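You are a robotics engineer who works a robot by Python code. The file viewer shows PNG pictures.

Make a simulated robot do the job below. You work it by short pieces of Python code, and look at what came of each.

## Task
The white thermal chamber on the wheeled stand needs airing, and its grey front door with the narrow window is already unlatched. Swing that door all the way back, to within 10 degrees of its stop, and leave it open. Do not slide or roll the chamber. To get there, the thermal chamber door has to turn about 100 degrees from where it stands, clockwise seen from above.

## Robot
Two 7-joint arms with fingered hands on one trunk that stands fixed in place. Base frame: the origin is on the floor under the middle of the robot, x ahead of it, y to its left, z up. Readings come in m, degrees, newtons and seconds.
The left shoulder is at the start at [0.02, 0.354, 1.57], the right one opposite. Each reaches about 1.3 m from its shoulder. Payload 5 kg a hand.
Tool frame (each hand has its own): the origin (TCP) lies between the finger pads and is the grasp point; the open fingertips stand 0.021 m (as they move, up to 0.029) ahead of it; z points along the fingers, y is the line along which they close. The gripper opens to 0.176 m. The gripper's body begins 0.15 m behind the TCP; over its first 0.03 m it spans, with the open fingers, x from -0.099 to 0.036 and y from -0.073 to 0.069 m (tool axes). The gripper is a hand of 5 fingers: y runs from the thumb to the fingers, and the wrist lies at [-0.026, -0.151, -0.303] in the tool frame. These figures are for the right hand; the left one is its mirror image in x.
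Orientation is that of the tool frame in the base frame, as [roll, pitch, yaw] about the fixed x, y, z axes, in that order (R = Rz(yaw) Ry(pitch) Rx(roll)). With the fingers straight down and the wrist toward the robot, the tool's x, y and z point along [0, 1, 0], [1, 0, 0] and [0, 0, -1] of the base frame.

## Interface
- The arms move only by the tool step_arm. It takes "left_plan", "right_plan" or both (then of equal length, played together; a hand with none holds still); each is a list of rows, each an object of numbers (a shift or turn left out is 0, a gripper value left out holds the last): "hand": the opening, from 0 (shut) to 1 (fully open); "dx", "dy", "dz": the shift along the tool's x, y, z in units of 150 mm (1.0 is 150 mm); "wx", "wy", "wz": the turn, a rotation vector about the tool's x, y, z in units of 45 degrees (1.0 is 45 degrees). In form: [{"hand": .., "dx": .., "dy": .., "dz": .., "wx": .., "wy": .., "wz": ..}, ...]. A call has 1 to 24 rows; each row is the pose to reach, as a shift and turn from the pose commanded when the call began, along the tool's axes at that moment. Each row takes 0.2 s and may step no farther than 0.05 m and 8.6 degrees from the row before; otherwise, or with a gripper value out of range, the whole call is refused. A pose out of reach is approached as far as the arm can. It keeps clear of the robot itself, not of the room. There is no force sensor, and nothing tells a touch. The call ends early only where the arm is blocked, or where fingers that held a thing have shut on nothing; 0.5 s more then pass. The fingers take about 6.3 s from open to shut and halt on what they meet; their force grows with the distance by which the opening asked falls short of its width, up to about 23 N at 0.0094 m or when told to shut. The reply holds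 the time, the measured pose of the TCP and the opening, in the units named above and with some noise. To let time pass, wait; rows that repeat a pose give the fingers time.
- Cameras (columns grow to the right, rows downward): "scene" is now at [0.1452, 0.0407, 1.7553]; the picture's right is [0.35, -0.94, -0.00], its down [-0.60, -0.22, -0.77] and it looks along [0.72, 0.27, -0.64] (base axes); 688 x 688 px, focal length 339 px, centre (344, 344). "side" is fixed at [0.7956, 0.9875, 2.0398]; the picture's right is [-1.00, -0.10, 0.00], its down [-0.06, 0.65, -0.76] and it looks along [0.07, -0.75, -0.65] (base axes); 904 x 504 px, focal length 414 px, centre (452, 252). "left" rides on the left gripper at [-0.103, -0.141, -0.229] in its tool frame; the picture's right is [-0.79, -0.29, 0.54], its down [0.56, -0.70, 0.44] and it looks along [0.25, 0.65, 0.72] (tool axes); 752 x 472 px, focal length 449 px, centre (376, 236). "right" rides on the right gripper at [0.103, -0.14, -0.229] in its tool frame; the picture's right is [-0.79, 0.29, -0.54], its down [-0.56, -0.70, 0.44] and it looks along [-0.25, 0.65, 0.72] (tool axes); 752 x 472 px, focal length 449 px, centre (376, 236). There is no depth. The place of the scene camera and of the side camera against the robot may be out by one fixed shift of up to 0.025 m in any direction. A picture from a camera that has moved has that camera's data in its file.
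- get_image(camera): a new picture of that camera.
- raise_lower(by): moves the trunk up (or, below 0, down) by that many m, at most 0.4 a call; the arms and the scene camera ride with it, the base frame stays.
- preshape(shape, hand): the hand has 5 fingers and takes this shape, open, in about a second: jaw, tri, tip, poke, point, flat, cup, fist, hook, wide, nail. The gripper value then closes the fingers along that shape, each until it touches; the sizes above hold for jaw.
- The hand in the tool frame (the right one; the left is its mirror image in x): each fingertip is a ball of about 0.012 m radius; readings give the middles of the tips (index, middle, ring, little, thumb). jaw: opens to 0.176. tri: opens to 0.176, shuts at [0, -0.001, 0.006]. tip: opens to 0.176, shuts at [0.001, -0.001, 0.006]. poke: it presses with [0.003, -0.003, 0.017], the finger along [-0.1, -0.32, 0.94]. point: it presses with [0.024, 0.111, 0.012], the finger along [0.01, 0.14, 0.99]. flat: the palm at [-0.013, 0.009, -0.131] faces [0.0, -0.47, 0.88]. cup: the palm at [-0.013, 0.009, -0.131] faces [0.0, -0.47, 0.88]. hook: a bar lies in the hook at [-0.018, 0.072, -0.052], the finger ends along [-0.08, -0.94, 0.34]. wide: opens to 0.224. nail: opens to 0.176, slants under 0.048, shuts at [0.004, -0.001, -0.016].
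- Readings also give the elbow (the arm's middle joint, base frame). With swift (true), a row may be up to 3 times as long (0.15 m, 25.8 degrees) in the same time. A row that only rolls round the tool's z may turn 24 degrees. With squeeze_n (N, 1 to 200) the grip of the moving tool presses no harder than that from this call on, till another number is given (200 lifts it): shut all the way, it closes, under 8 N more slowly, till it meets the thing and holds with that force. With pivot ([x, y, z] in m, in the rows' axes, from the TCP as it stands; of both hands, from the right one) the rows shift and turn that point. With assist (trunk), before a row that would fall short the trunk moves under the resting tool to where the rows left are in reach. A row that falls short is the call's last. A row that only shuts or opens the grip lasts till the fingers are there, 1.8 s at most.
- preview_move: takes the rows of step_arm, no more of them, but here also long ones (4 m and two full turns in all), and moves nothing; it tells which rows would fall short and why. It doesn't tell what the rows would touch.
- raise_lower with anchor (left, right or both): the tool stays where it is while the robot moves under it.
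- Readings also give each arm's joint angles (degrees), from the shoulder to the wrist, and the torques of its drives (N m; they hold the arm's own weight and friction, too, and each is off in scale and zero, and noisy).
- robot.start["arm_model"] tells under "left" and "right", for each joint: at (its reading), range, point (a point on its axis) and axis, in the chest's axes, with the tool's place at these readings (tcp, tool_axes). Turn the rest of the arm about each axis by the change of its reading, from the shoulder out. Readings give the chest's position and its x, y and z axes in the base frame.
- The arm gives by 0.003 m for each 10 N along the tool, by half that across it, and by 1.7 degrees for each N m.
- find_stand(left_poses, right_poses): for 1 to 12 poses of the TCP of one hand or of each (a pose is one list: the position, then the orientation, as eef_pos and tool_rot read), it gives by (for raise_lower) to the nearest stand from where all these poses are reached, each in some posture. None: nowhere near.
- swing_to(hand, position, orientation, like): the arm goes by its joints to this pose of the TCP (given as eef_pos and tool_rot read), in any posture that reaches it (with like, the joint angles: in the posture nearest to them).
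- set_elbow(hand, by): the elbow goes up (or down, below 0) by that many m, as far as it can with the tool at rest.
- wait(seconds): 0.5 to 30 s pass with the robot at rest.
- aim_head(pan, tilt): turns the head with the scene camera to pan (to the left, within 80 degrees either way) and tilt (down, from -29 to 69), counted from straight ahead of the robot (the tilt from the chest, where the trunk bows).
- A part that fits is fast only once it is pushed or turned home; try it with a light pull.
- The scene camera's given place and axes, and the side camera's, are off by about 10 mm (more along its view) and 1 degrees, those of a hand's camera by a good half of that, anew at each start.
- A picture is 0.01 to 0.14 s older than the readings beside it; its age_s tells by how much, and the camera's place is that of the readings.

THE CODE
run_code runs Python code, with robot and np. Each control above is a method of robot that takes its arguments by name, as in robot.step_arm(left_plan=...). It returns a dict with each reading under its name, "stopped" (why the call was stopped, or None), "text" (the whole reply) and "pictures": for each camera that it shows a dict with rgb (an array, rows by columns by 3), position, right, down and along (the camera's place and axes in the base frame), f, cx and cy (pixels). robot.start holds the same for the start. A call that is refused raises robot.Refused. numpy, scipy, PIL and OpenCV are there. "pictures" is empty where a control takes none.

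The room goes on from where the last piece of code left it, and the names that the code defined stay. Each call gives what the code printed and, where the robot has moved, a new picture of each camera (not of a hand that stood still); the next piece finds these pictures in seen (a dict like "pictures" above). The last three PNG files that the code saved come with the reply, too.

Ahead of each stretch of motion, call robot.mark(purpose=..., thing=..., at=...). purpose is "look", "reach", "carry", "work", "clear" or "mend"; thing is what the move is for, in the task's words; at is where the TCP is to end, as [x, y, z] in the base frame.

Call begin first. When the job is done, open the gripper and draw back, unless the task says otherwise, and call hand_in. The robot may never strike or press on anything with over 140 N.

Request:
begin()

```text
The code runs in /workdir/runs/start0.
time: 0.0
left_eef_pos: [0.5968, 0.641, 1.315]
left_tool_rot: [-179.9, -0.2, 90.2]
left_gripper_width: 0.1758
left_shape: jaw
left_fingertips: [[-0.0111, 0.0997, 0.0057], [0.0194, 0.1002, 0.0072], [0.0481, 0.1007, -0.0008], [0.075, 0.0973, -0.0321], [-0.0003, -0.101, 0.0047]]
left_joint angles: [5.5, 62.1, 21.5, 124.6, 62.8, -92.5, 21.1]
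left_joint torques: [32.18, 43.64, 29.51, 10.41, -2.27, 5.08, 0.07]
left_elbow: [0.0756, 0.8031, 1.3552]
right_eef_pos: [0.5574, 0.0536, 1.1861]
right_tool_rot: [-179.8, -0.2, 90.0]
right_gripper_width: 0.1754
right_shape: jaw
right_fingertips: [[0.0108, 0.1002, 0.0065], [-0.0189, 0.1001, 0.0066], [-0.0476, 0.1011, 0.0004], [-0.075, 0.0987, -0.0326], [-0.0005, -0.1017, 0.0039]]
right_joint angles: [19.4, -15.9, -44.4, 121.5, -26.8, -116.2, 28.7]
right_joint torques: [44.37, -38.45, 0.89, 19.08, -2.61, 4.48, 0.19]
right_elbow: [0.2014, -0.1944, 1.1337]
trunk travel left (down, up): [-0.728, 0.073]
chest position: [0.0225, 0.0005, 1.5696]
chest axes: [[0.9999, 0.0, -0.0152], [0.0, 1.0, -0.0002], [0.0152, 0.0002, 0.9999]]
head pan, tilt: [20.2, 38.9]
at 0 s; pictures: scene, right, left, side
```

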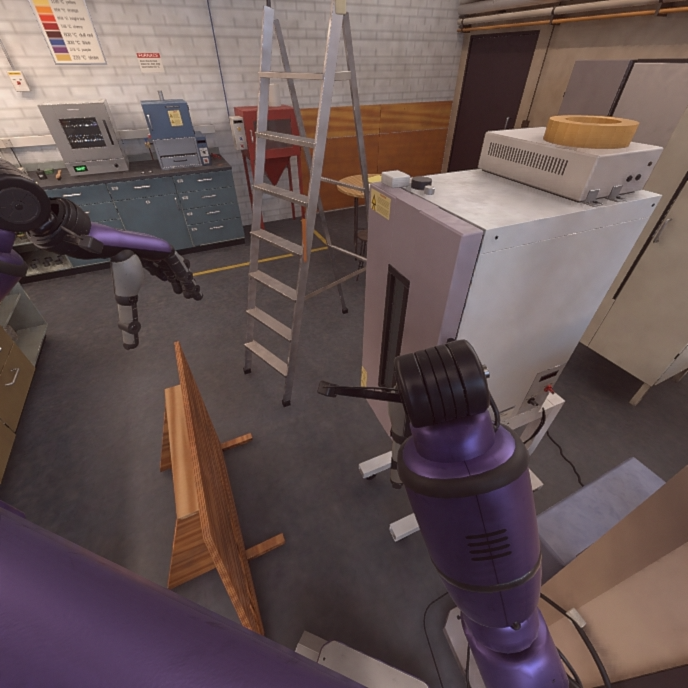

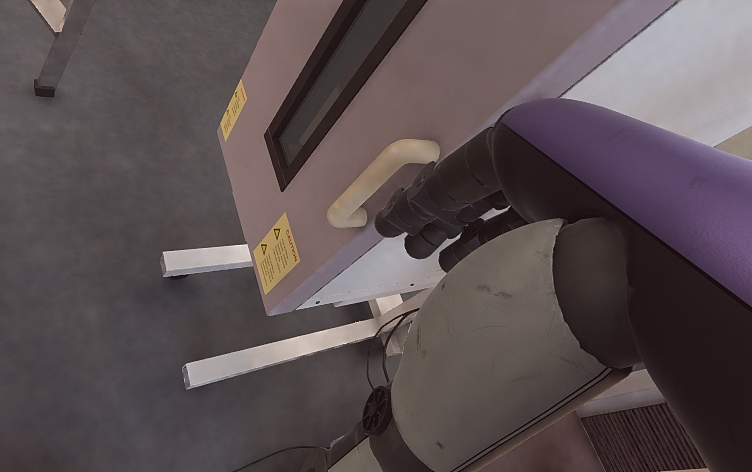

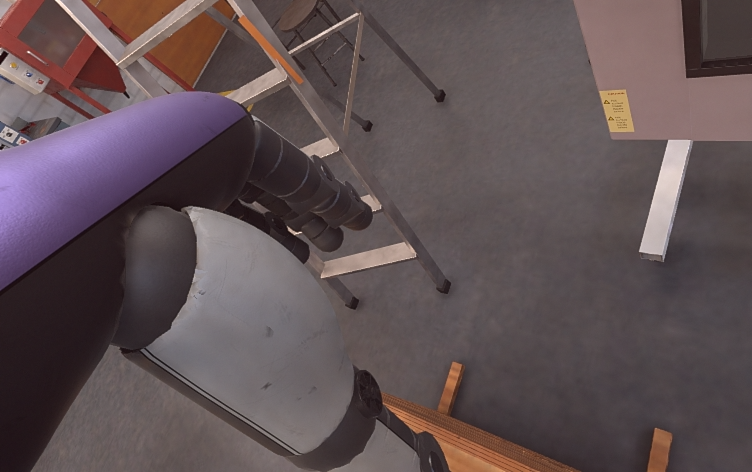

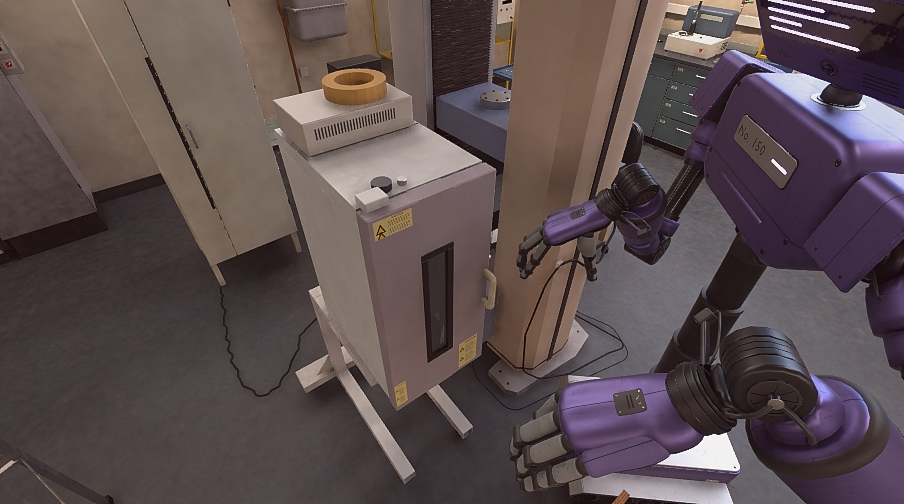

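```python
from PIL import Image
import json
S=robot.start
print(S.keys())
for k,p in S['pictures'].items():
    print(k,{a:(b if a!='rgb' else b.shape) for a,b in p.items()})
    Image.fromarray(p['rgb']).save(f's_{k}.png')
print(json.dumps(S['arm_model']))
def crop(p,box,sc,name):
    im=Image.fromarray(p['rgb']).crop(box)
    im=im.resize((im.width*sc,im.height*sc),Image.BICUBIC); im.save(name)
crop(S['pictures']['scene'],(340,140,580,460),4,'c1.png')
crop(S['pictures']['side'],(330,130,540,430),4,'c2.png')
crop(S['pictures']['right'],(200,60,520,330),4,'c3.png')
```

```text
dict_keys(['stopped', 'text', 'time', 'left_eef_pos', 'left_tool_rot', 'left_gripper_width', 'left_shape', 'left_fingertips', 'left_joint angles', 'left_joint torques', 'left_elbow', 'right_eef_pos', 'right_tool_rot', 'right_gripper_width', 'right_shape', 'right_fingertips', 'right_joint angles', 'right_joint torques', 'right_elbow', 'trunk travel left (down, up)', 'chest position', 'chest axes', 'head pan, tilt', 'pictures', 'arm_model'])
scene {'position': array([0.1452, 0.0407, 1.7553]), 'right': array([ 0.3452, -0.9385, -0.0047]), 'down': array([-0.6008, -0.2171, -0.7693]), 'along': array([ 0.721 ,  0.2684, -0.6388]), 'f': 339.4, 'cx': 344.0, 'cy': 344.0, 'age_s': 0.126, 'rgb': (688, 688, 3)}
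right {'position': array([0.4174, 0.158 , 1.4159]), 'right': array([ 0.2863, -0.793 ,  0.5379]), 'down': array([-0.7035, -0.555 , -0.4438]), 'along': array([ 0.6504, -0.2513, -0.7168]), 'f': 449.1, 'cx': 376.0, 'cy': 236.0, 'age_s': 0.097, 'rgb': (472, 752, 3)}
left {'position': array([0.4561, 0.5365, 1.5448]), 'right': array([-0.2864, -0.7891, -0.5435]), 'down': array([-0.704 ,  0.558 , -0.4393]), 'along': array([ 0.6498,  0.2568, -0.7153]), 'f': 449.1, 'cx': 376.0, 'cy': 236.0, 'age_s': 0.109, 'rgb': (472, 752, 3)}
side {'position': array([0.7956, 0.9875, 2.0398]), 'right': array([-0.9953, -0.0964,  0.    ]), 'down': array([-0.063 ,  0.6504, -0.757 ]), 'along': array([ 0.0729, -0.7535, -0.6534]), 'f': 414.0, 'cx': 452.0, 'cy': 252.0, 'age_s': 0.102, 'rgb': (504, 904, 3)}
{"left": {"at": [5.48, 62.07, 21.52, 124.63, 62.79, -92.51, 21.15], "range": [[-66.0, 170.0], [-23.0, 147.0], [-147.0, 147.0], [2.0, 144.0], [-164.0, 164.0], [-115.0, 115.0], [-172.0, 172.0]], "point": [[-0.0024, 0.2681, 0.0004], [-0.0024, 0.3538, 0.0004], [0.0053, 0.4862, -0.0692], [0.0559, 0.8012, -0.2163], [0.1796, 0.7783, -0.131], [0.3997, 0.6653, 0.0613], [0.434, 0.6656, 0.0183]], "axis": [[0.0, -1.0, -0.0002], [0.994, 0.0, 0.1097], [-0.0514, -0.8836, 0.4653], [0.4549, -0.4355, -0.7768], [-0.7024, 0.3608, -0.6136], [-0.279, -0.9326, -0.2291], [-0.6235, -0.0055, 0.7818]], "slides": [false, false, false, false, false, false, false], "tcp": [0.5588, 0.6409, -0.2373], "tool_axes": [[-0.0033, 1.0, 0.0044], [0.9996, 0.0032, 0.0274], [0.0274, 0.0045, -0.9996]]}, "right": {"at": [19.43, -15.95, -44.36, 121.52, -26.84, -116.16, 28.72], "range": [[-66.0, 170.0], [-23.0, 147.0], [-147.0, 147.0], [2.0, 144.0], [-164.0, 164.0], [-115.0, 115.0], [-172.0, 172.0]], "point": [[-0.0024, -0.2687, 0.0003], [-0.0024,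 -0.3544, 0.0003], [0.0474, -0.3133, -0.1348], [0.1859, -0.1925, -0.4343], [0.2583, -0.1077, -0.331], [0.3652, 0.0268, -0.069], [0.3995, 0.0269, -0.112]], "axis": [[0.0, -1.0, -0.0002], [-0.9382, 0.0001, -0.346], [0.3327, 0.2749, -0.9021], [0.7239, -0.6875, 0.0574], [0.3413, 0.4292, 0.8362], [0.3752, -0.8779, 0.2975], [0.6231, 0.0013, -0.7821]], "slides": [false, false, false, false, false, false, false], "tcp": [0.524, 0.0536, -0.3674], "tool_axes": [[0.0007, 1.0, 0.0022], [0.9996, -0.0008, 0.0269], [0.0269, 0.0022, -0.9996]]}}
at 0 s; pictures: c1.png, c2.png, c3.png
```

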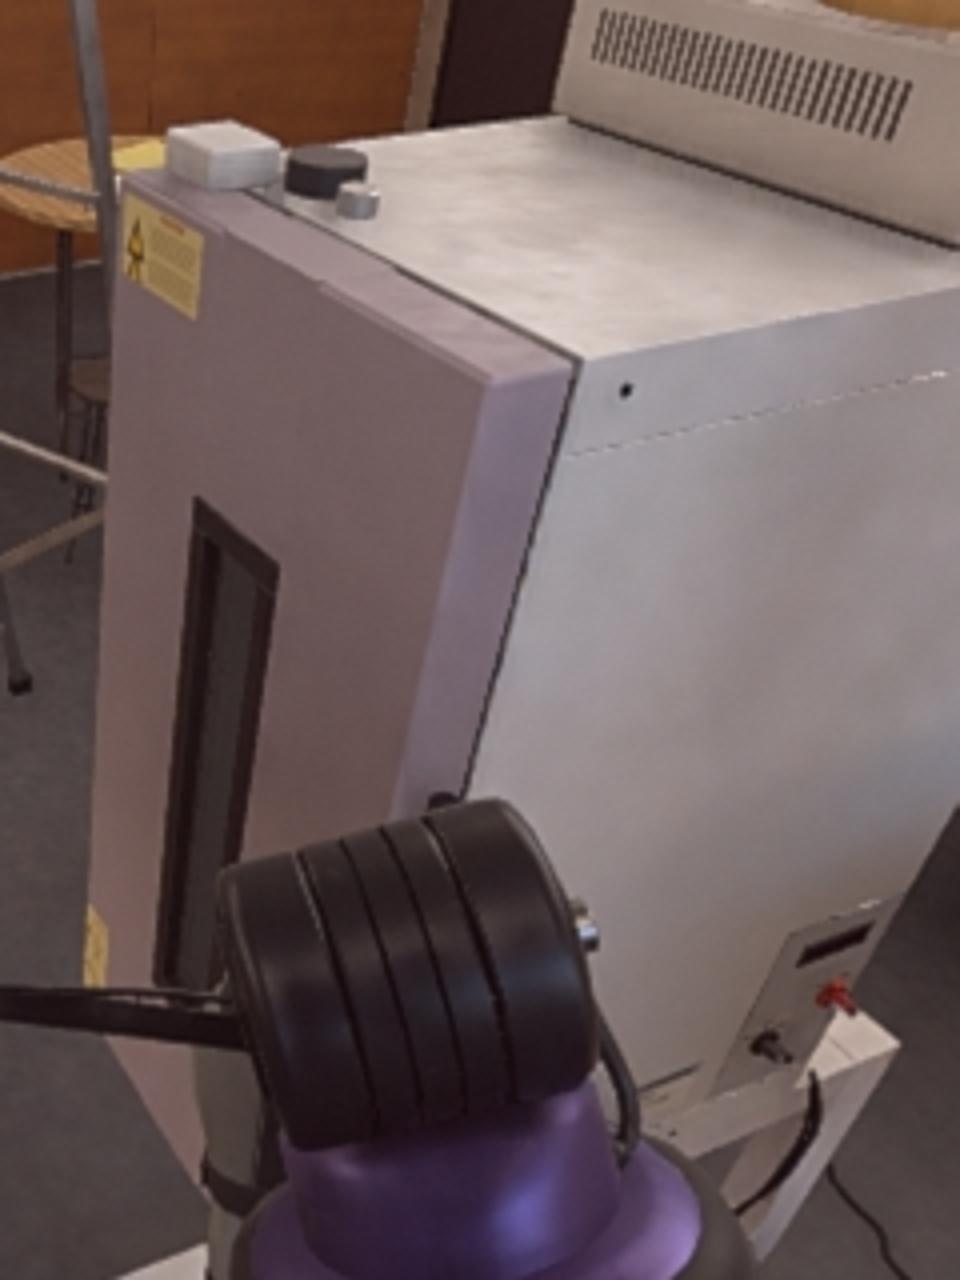

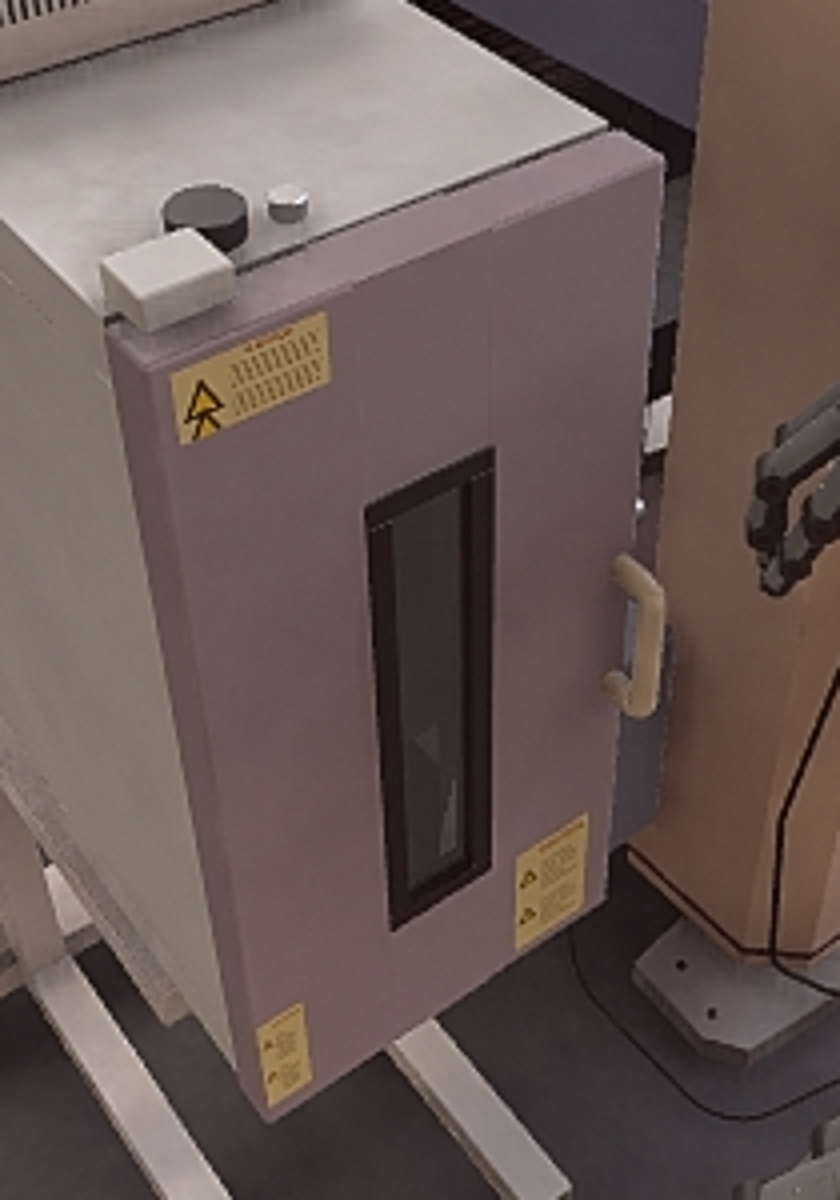

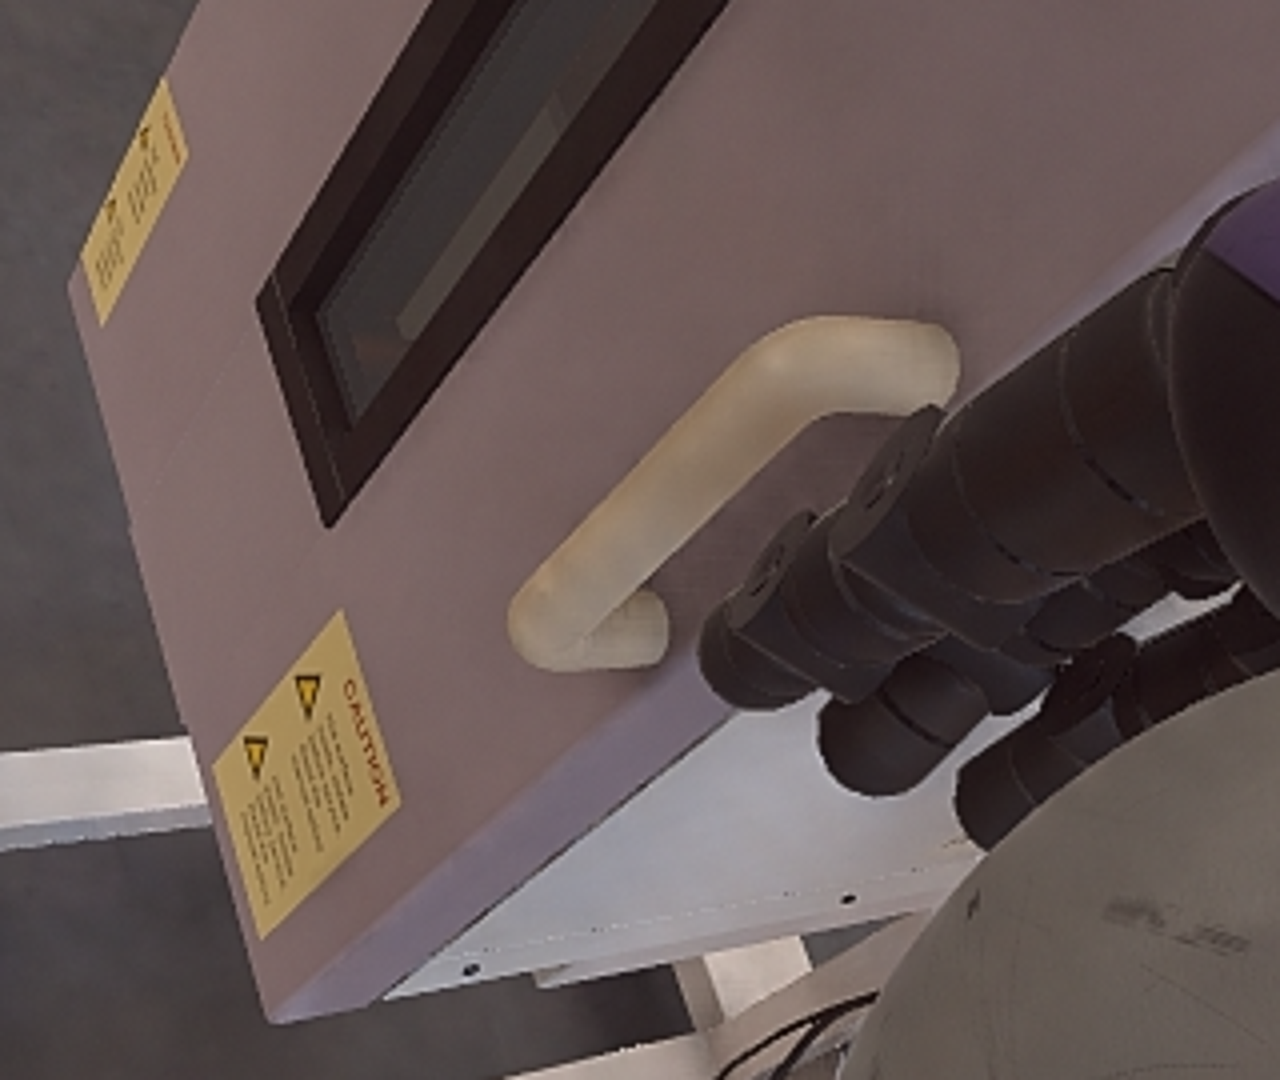

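```python
P0=S['pictures']
def ray(p,u,v):
    d=p['along']+p['right']*(u-p['cx'])/p['f']+p['down']*(v-p['cy'])/p['f']
    return np.array(p['position']),d/np.linalg.norm(d)
def proj(p,X):
    d=np.array(X)-p['position']; z=d@p['along']
    return np.array([p['cx']+p['f']*(d@p['right'])/z,p['cy']+p['f']*(d@p['down'])/z])
def tri(obs):
    A=np.zeros((3,3));b=np.zeros(3)
    for p,uv in obs:
        o,d=ray(p,*uv);M=np.eye(3)-np.outer(d,d);A+=M;b+=M@o
    X=np.linalg.solve(A,b)
    return X,[np.round(proj(p,X)-uv,1).tolist() for p,uv in obs]
sc=lambda u,v:('scene',np.array([340+u/4,140+v/4]))
sd=lambda u,v:('side',np.array([330+u/4,130+v/4]))
rt=lambda u,v:('right',np.array([200+u/4,60+v/4]))
lf=lambda u,v:('left',np.array([u,v],float))
pts={'topR':[sc(487,385),sd(663,160)],'topL':[sc(120,180),sd(153,370)],
'bodyTR':[sc(582,360),sd(609,124)],
'wTL':[sc(196,495),sd(364,507)],'wTR':[sc(279,566),sd(495,446)],
'wBL':[sd(391,932),rt(255,302),sc(153,983),lf(686,77.5)],'wBR':[sd(491,866),rt(329,529)],
'botL':[sd(272,1123),rt(68,287),lf(611,139)],'botR':[sd(606,900),rt(272,1022)],
'sR_TL':[sd(516,857),rt(342,610)],'sR_TR':[sd(587,812),rt(401,803)],'sR_BR':[sd(583,912),rt(262,940)],'sR_BL':[sd(516,952),rt(213,765)],
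'sL_TL':[sd(256,1030),rt(163,77),lf(600,91)],'sL_TR':[sd(302,1002),rt(188,156),lf(626,90)],'sL_BR':[sd(313,1078),rt(102,327),lf(634,132)],'sL_BL':[sd(270,1106),rt(80,256),lf(610,132)],
'sT_TL':[sc(127,192),sd(170,376)],'sT_TR':[sc(203,233),sd(327,311)],'sT_BR':[sc(196,320),sd(331,382)],'sT_BL':[sc(123,275),sd(181,446)],
'hTop':[rt(935,365),sd(622,570)],'hBot':[rt(645,628),sd(613,686)],
'hTopO':[rt(800,365),sd(651,597)],'hBotO':[rt(550,625),sd(641,702)],
'knob':[sc(327,157),sd(205,205)],'knob2':[sc(357,190),sd(288,196)],
'blkFR':[sc(208,155),sd(234,266)],'blkFL':[sc(166,130),sd(143,297)],'blkBR':[sc(280,145),sd(189,228)],'blkBL':[sc(234,121),sd(101,260)]}
for k,o in pts.items():
    X,e=tri([(P0[c],uv) for c,uv in o]);print(k,X.round(3),e)
crop(P0['left'],(560,0,752,160),5,'c1.png')
crop(P0['side'],(345,165,425,245),12,'c2.png')
crop(P0['scene'],(360,155,450,235),12,'c3.png')
```

```text
topR [0.775 0.049 1.512] [[-0.6, 0.7], [-0.1, -0.6]]
topL [1.041 0.3   1.512] [[-0.1, 0.1], [-0.0, -0.1]]
bodyTR [0.811 0.01  1.515] [[-0.7, 0.8], [-0.1, -0.7]]
wTL [0.95  0.215 1.349] [[-0.4, 0.4], [-0.2, -0.6]]
wTR [0.874 0.145 1.349] [[-0.8, 0.8], [-0.4, -0.9]]
wBL [0.946 0.209 0.887] [[1.4, -1.8], [2.7, -4.0], [1.2, 1.6], [-6.6, 6.2]]
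wBR [0.875 0.135 0.873] [[0.3, 0.5], [1.2, -0.3]]
botL [1.046 0.293 0.715] [[0.4, -1.4], [3.5, -1.1], [-1.9, 5.2]]
botR [0.773 0.034 0.698] [[0.2, 0.2], [0.5, -0.2]]
sR_TL [0.855 0.114 0.86 ] [[0.3, 0.4], [0.9, -0.3]]
sR_TR [0.796 0.058 0.858] [[0.3, 0.4], [1.0, -0.3]]
sR_BR [0.795 0.058 0.712] [[-0.0, -0.1], [-0.3, 0.1]]
sR_BL [0.853 0.115 0.719] [[0.3, 0.3], [0.7, -0.2]]
sL_TL [1.045 0.292 0.861] [[1.0, -1.7], [4.3, -0.1], [-4.1, 5.9]]
sL_TR [1.013 0.264 0.861] [[0.9, -1.7], [3.7, -0.0], [-4.2, 5.7]]
sL_BR [1.013 0.264 0.742] [[0.7, -1.2], [3.7, -0.7], [-2.8, 4.7]]
sL_BL [1.044 0.292 0.741] [[0.8, -1.1], [4.2, -0.9], [-2.4, 5.0]]
sT_TL [1.035 0.295 1.506] [[-0.4, 0.6], [-0.2, -0.8]]
sT_TR [0.961 0.227 1.507] [[-0.7, 0.9], [-0.3, -1.1]]
sT_BR [0.962 0.227 1.457] [[-0.5, 0.7], [-0.3, -0.8]]
sT_BL [1.035 0.294 1.455] [[-0.1, 0.1], [-0.0, -0.2]]
hTop [0.783 0.05  1.159] [[-5.7, 0.9], [-0.4, -1.8]]
hBot [0.784 0.049 1.022] [[-2.4, 0.5], [-0.3, -0.9]]
hTopO [0.76  0.078 1.155] [[-2.3, 0.4], [-0.2, -0.7]]
hBotO [0.759 0.075 1.029] [[0.1, -0.0], [0.0, 0.0]]
knob [1.04  0.171 1.536] [[-0.2, 0.3], [-0.0, -0.3]]
knob2 [0.997 0.146 1.53 ] [[-0.4, 0.5], [-0.1, -0.6]]
blkFR [1.008 0.237 1.539] [[-0.2, 0.3], [-0.1, -0.4]]
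blkFL [1.049 0.275 1.541] [[-0.2, 0.3], [-0.1, -0.4]]
blkBR [1.042 0.201 1.54 ] [[-0.3, 0.5], [-0.1, -0.6]]
blkBL [1.082 0.239 1.541] [[-0.4, 0.7], [-0.2, -0.8]]
at 0 s; pictures: c1.png, c2.png, c3.png
```

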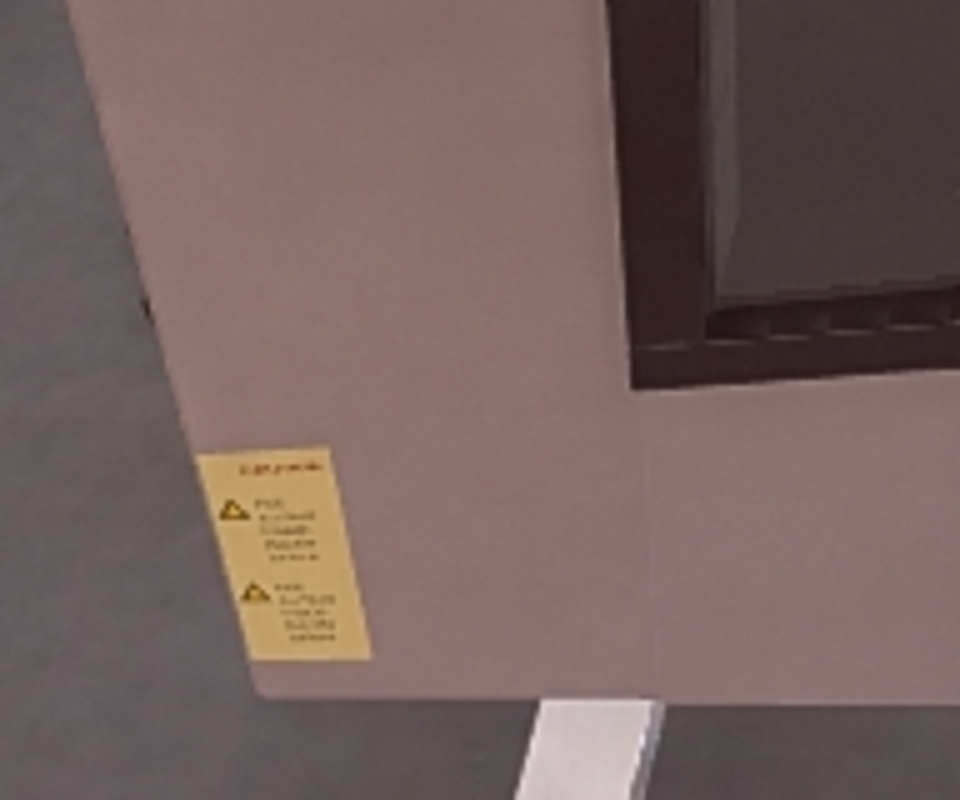

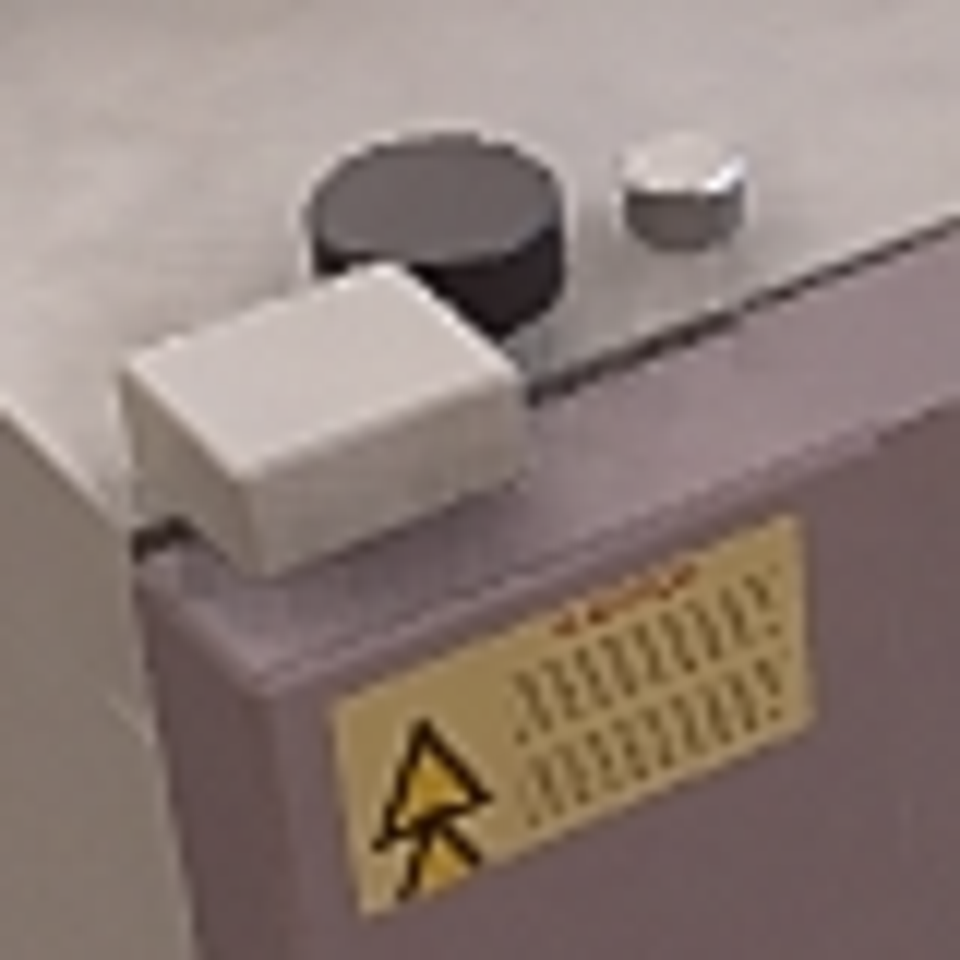

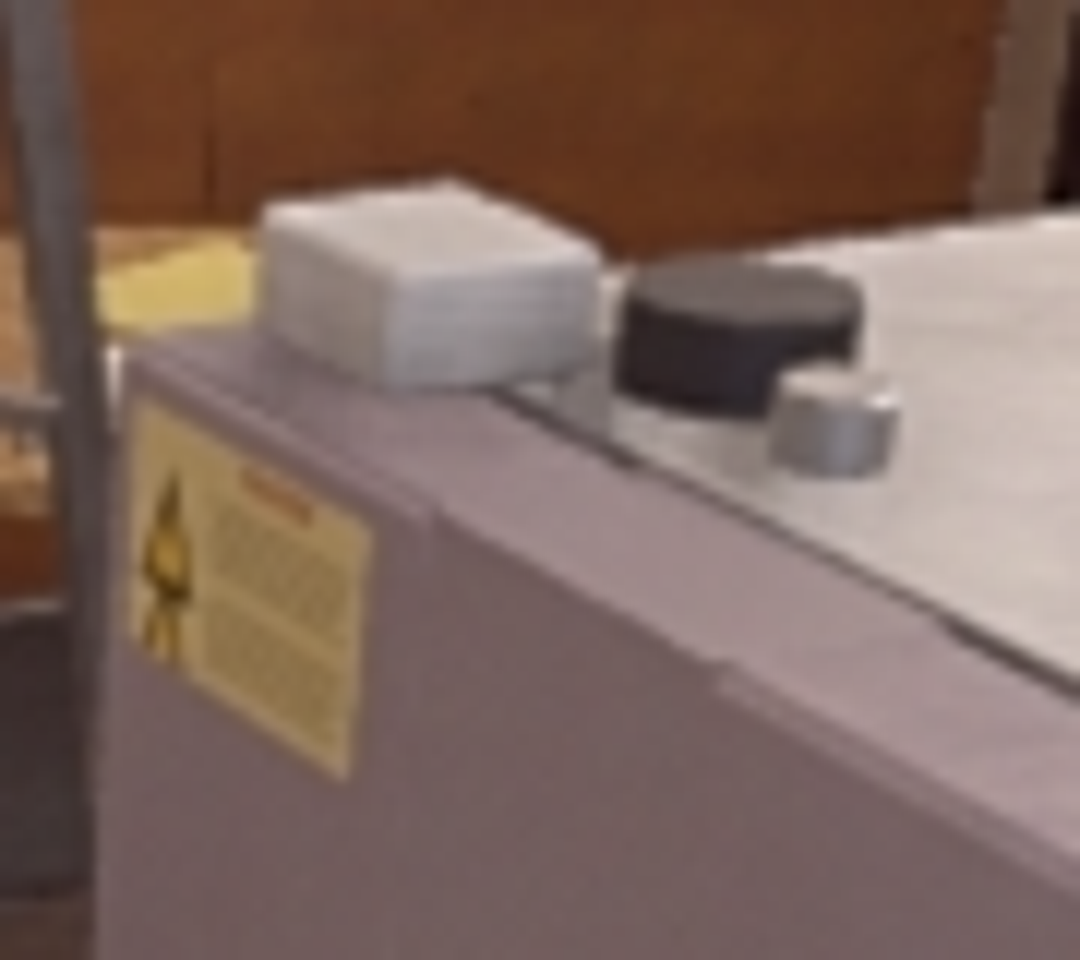

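```python
from scipy.spatial.transform import Rotation as Rot
def onz(p,u,v,z):
    o,d=ray(p,u,v);return o+d*(z-o[2])/d[2]
for n,uv in dict(ladder1=(286,405),ladder2=(247,373),ladder3=(345,312),foot1=(251,438),foot2=(284,541),foot1b=(162,470),foot2b=(170,586),leg1=(362,475),leg2=(393,538)).items():
    print(n,onz(P0['scene'],*uv,0.0).round(3))
for n,uv in dict(pillarbase=(517,395),pb2=(489,372),pb3=(587,335),pil=(520,368),pil2=(487,342),pil3=(575,330)).items():
    print(n,onz(P0['side'],*uv,0.03).round(3))
for z in (0.4,0.5,0.6,0.7,0.8,0.9):
    print(z,onz(P0['scene'],178,342,z).round(3),onz(P0['scene'],203,530,z).round(3))
def Rleft(hd,pitch=0):
    h=np.radians(hd);p=np.radians(pitch)
    z=np.array([np.cos(h)*np.cos(p),np.sin(h)*np.cos(p),-np.sin(p)]);y=np.array([-np.sin(h),np.cos(h),0]);x=np.cross(y,z)
    return np.column_stack([x,y,z])
def rpy(R): return Rot.from_matrix(R).as_euler('xyz',degrees=True)
def Rz(a): return Rot.from_euler('z',a,degrees=True).as_matrix()
H=np.array([1.055,0.27,0]);G0=np.array([0.76,0.077,1.10])
import warnings;warnings.filterwarnings('ignore')
for th,lag,pit in [(0,0,0),(50,0,0),(60,0,0),(70,0,0),(70,20,0),(80,20,0),(100,20,0),(100,30,0),(100,40,0),(100,50,0),(100,60,0),(100,30,30),(100,45,30)]:
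    G=H+Rz(-th)@(G0-H)
    r=robot.find_stand(left_poses=[list(G)+list(rpy(Rleft(-46.7-th+lag,pit)))])
    print(th,lag,pit,G.round(3),r['text'][:300])
```

```text
ladder1 [1.398 0.922 0.   ]
ladder2 [1.571 1.334 0.   ]
ladder3 [2.559 0.928 0.   ]
foot1 [1.095 1.001 0.   ]
foot2 [0.649 0.54  0.   ]
foot1b [0.741 1.357 0.   ]
foot2b [0.317 0.922 0.   ]
leg1 [1.097 0.294 0.   ]
leg2 [0.84  0.055 0.   ]
pillarbase [ 0.565 -0.208  0.03 ]
pb2 [ 0.717 -0.333  0.03 ]
pb3 [ 0.136 -0.646  0.03 ]
pil [ 0.544 -0.376  0.03 ]
pil2 [ 0.734 -0.537  0.03 ]
pil3 [ 0.203 -0.678  0.03 ]
0.4 [1.337 1.603 0.4  ] [0.463 0.731 0.4  ]
0.5 [1.249 1.488 0.5  ] [0.44 0.68 0.5 ]
0.6 [1.161 1.373 0.6  ] [0.416 0.629 0.6  ]
0.7 [1.073 1.258 0.7  ] [0.393 0.578 0.7  ]
0.8 [0.985 1.142 0.8  ] [0.369 0.527 0.8  ]
0.9 [0.897 1.027 0.9  ] [0.346 0.477 0.9  ]
0 0 0 [0.76  0.077 1.1  ] by: 0.0
50 0 0 [0.718 0.372 1.1  ] by: -0.2
60 0 0 [0.74  0.429 1.1  ] by: -0.4
70 0 0 [0.773 0.481 1.1  ] by: -0.6
70 20 0 [0.773 0.481 1.1  ] by: -0.4
80 20 0 [0.814 0.527 1.1  ] by: -0.6
100 20 0 [0.916 0.594 1.1  ] by: None
100 30 0 [0.916 0.594 1.1  ] by: None
100 40 0 [0.916 0.594 1.1  ] by: None
100 50 0 [0.916 0.594 1.1  ] by: -0.6
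100 60 0 [0.916 0.594 1.1  ] by: -0.6
100 30 30 [0.916 0.594 1.1  ] by: None
100 45 30 [0.916 0.594 1.1  ] by: None
at 0 s; pictures: scene, side
```

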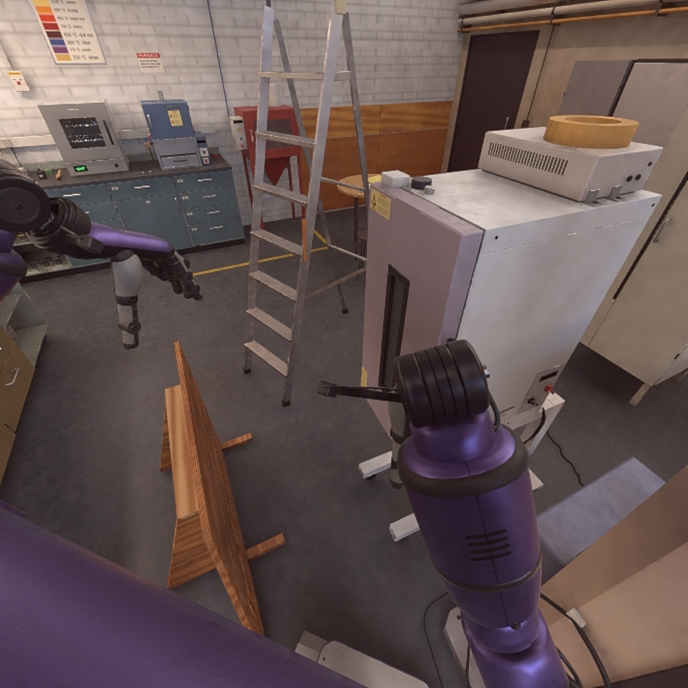

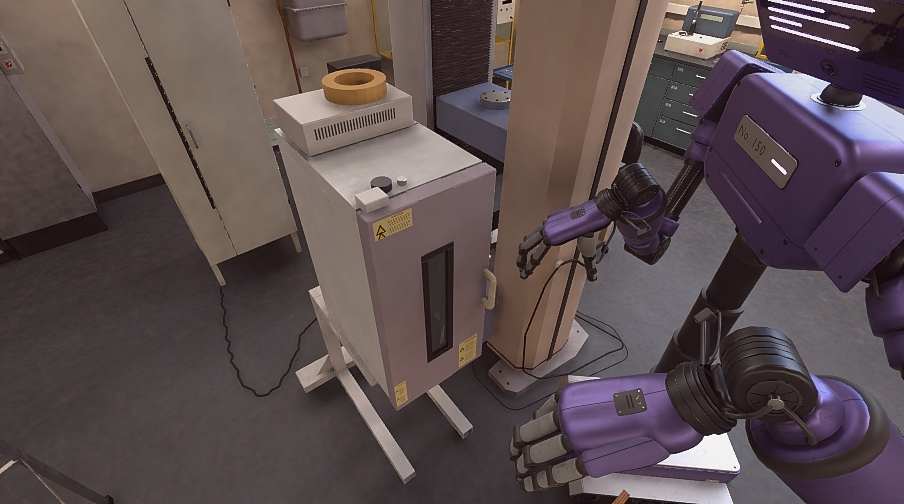

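```python
from scipy.optimize import least_squares
AM=S['arm_model']
def Rm(r): return Rot.from_euler('xyz',r,degrees=True).as_matrix()
def fk(hand,q,st=S):
    m=AM[hand];R=np.eye(3);t=np.zeros(3);J=[]
    for i in range(7):
        p=np.array(m['point'][i]);a=np.array(m['axis'][i]);a=a/np.linalg.norm(a)
        J.append(R@p+t)
        Ri=Rot.from_rotvec(a*np.radians(q[i]-m['at'][i])).as_matrix()
        t=R@(p-Ri@p)+t;R=R@Ri
    C=np.array(st['chest axes']).T;c=np.array(st['chest position'])
    return C@(R@np.array(m['tcp'])+t)+c, C@R@np.array(m['tool_axes']).T,[C@j+c for j in J]
for h in('left','right'):
    p,R,J=fk(h,S[h+'_joint angles']);print(h,p.round(4),rpy(R).round(1),S[h+'_eef_pos'],J[3].round(3),J[5].round(3))
def Rright(hd,pitch=0,roll=0):
    # hand axis heading hd / pitch(down +), roll 0 = thumb up, 90 = palm down
    a=np.array([0,0.623,0.782]); xt=np.array([1.,0,0]); l=np.cross(xt,a)
    T=np.column_stack([a,l,xt])
    W=Rot.from_euler('xyz',[-roll,pitch,hd],degrees=True).as_matrix()
    return W@T.T
def rows(P,R,poses,hands=None):
    out=[]
    for i,(p,r) in enumerate(poses):
        d=R.T@(p-P)/0.15;w=Rot.from_matrix(R.T@r).as_rotvec(degrees=True)/45
        o=dict(dx=d[0],dy=d[1],dz=d[2],wx=w[0],wy=w[1],wz=w[2])
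        if hands is not None and hands[i] is not None:o['hand']=hands[i]
        out.append({k:float(v) for k,v in o.items()})
    return out
def slerp(R0,R1,s): return R0@Rot.from_rotvec(Rot.from_matrix(R0.T@R1).as_rotvec()*s).as_matrix()
def ease(n,k=3):
    v=np.minimum(np.minimum(np.arange(1,n+1),np.arange(n,0,-1))/(k+1),1);return np.cumsum(v)/v.sum()
cmd={h:(np.array(S[h+'_eef_pos']),Rm(S[h+'_tool_rot'])) for h in('left','right')}
print(rpy(Rright(0,51.4,90)))
Rg=Rleft(-39,8);G0=np.array([0.76,0.077,1.112])
pre=G0-0.09*Rg[:,2]
L=[(pre,Rg),(G0,Rg)]+[(H+Rz(-t)@(G0-H),Rz(-t)@Rg) for t in (10,20,30,40,45,50,55,60)]
r=robot.preview_move(left_plan=rows(*cmd['left'],L));print(r['text'])
tipR=np.array([-0.004,0.1,0.0065])
Rw=Rright(15,0,45);Pw=np.array([0.70,-0.13,1.38])-Rw@tipR
Rp=[(Pw,Rw)]*len(L)
r=robot.preview_move(left_plan=rows(*cmd['left'],L),right_plan=rows(*cmd['right'],Rp));print(r['text']);print(r.keys())
crop(P0['side'],(470,0,760,420),3,'c1.png')
```

```text
left [0.5777 0.6416 1.3238] [179.3  -0.3  90.2] [0.5968, 0.641, 1.315] [0.075 0.802 1.353] [0.423 0.666 1.625]
right [0.5403 0.0539 1.1934] [179.4  -0.   90. ] [0.5574, 0.0536, 1.1861] [ 0.202 -0.192  1.132] [0.387 0.027 1.494]
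[179.94346272   0.          90.        ]
every row is in reach
left fingertips at the last pose, as now bent (base frame): [[0.835, 0.408, 1.123], [0.836, 0.411, 1.093], [0.839, 0.422, 1.065], [0.841, 0.457, 1.043], [0.637, 0.442, 1.112]]
every row is in reach
left fingertips at the last pose, as now bent (base frame): [[0.835, 0.408, 1.123], [0.836, 0.411, 1.093], [0.839, 0.422, 1.065], [0.841, 0.457, 1.043], [0.637, 0.442, 1.112]]
right fingertips at the last pose, as now bent (base frame): [[0.695, -0.12, 1.393], [0.701, -0.14, 1.371], [0.703, -0.165, 1.354], [0.685, -0.202, 1.347], [0.547, -0.054, 1.274]]
dict_keys(['stopped', 'text', 'every row is in reach', 'left fingertips at the last pose, as now bent (base frame)', 'right fingertips at the last pose, as now bent (base frame)', 'pictures'])
at 0 s; pictures: scene, side, c1.png
```

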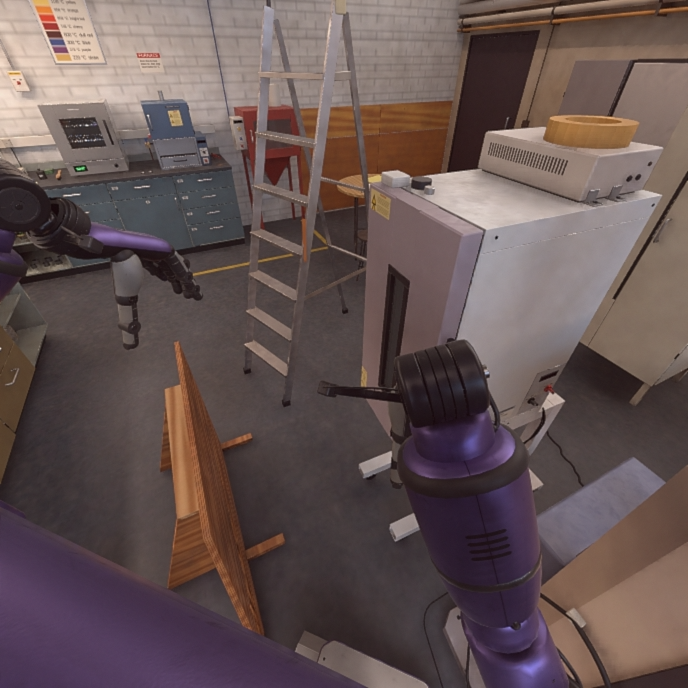

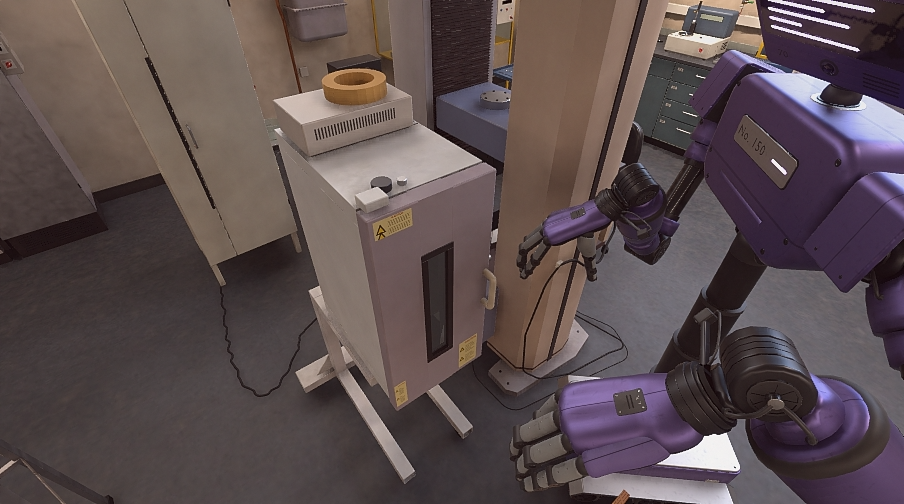

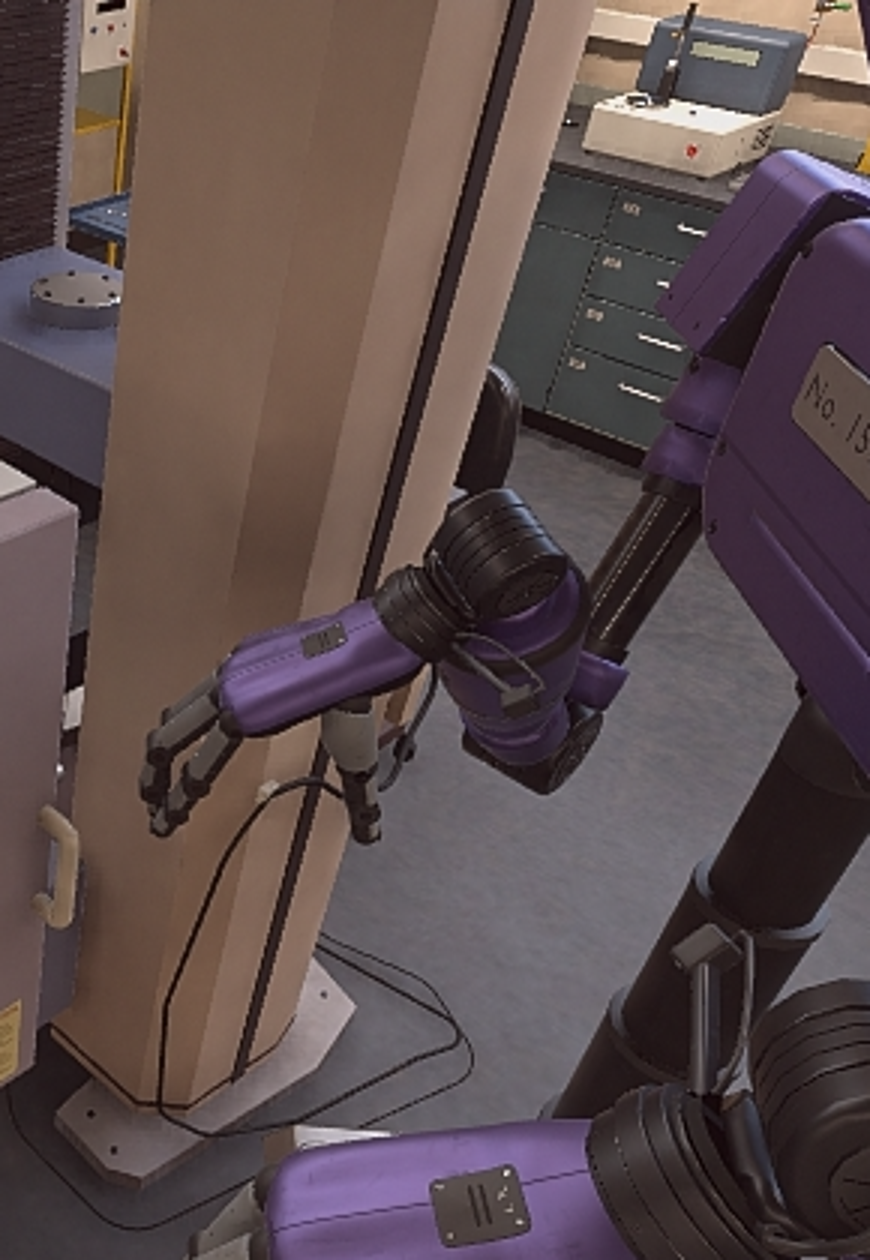

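```python
from PIL import ImageDraw
def tips(st,h): return np.array(st[h+'_eef_pos'])+np.array(st[h+'_fingertips'])@Rm(st[h+'_tool_rot']).T
def over(p,box,s,name,balls=(),lines=()):
    im=Image.fromarray(p['rgb']).crop(box);im=im.resize((im.width*s,im.height*s),Image.BICUBIC)
    im=Image.fromarray((255*(np.array(im)/255.)**0.75).astype(np.uint8));d=ImageDraw.Draw(im)
    for X,r in balls:
        z=(X-p['position'])@p['along']
        if z<=0: continue
        u,v=(proj(p,X)-box[:2])*s;rr=p['f']*r/z*s;d.ellipse([u-rr,v-rr,u+rr,v+rr],outline=(0,255,0))
    for l in lines:
        d.line([tuple((proj(p,X)-box[:2])*s) for X in l],fill=(0,255,255))
    im.save(name)
B=[(t,0.012) for h in('left','right') for t in tips(S,h)]
over(P0['side'],(470,190,650,504),4,'c1.png',B)
over(P0['scene'],(90,230,450,510),3,'c2.png',B)
over(P0['left'],(200,100,500,472),3,'c3.png',B)
for n,uv in dict(a=(52,1028),b=(135,1104),c=(188,1108),d=(265,1062),e=(295,1020)).items():
    print(n,[onz(P0['side'],470+uv[0]/3,uv[1]/3,z).round(3) for z in (0.03,0.08)])
print('clip',tri([(P0['side'],np.array([470+267/3,792/3])),(P0['scene'],np.array([577,618.]))]))
```

```text
a [array([ 0.732, -0.532,  0.03 ]), array([ 0.734, -0.494,  0.08 ])]
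b [array([ 0.572, -0.373,  0.03 ]), array([ 0.578, -0.339,  0.08 ])]
c [array([ 0.474, -0.374,  0.03 ]), array([ 0.482, -0.34 ,  0.08 ])]
d [array([ 0.321, -0.491,  0.03 ]), array([ 0.333, -0.455,  0.08 ])]
e [array([ 0.252, -0.598,  0.03 ]), array([ 0.266, -0.558,  0.08 ])]
clip (array([ 0.47425174, -0.34363926,  0.86273968]), [[-0.9, -1.2], [-2.4, 1.9]])
at 0 s; pictures: c1.png, c2.png, c3.png
```

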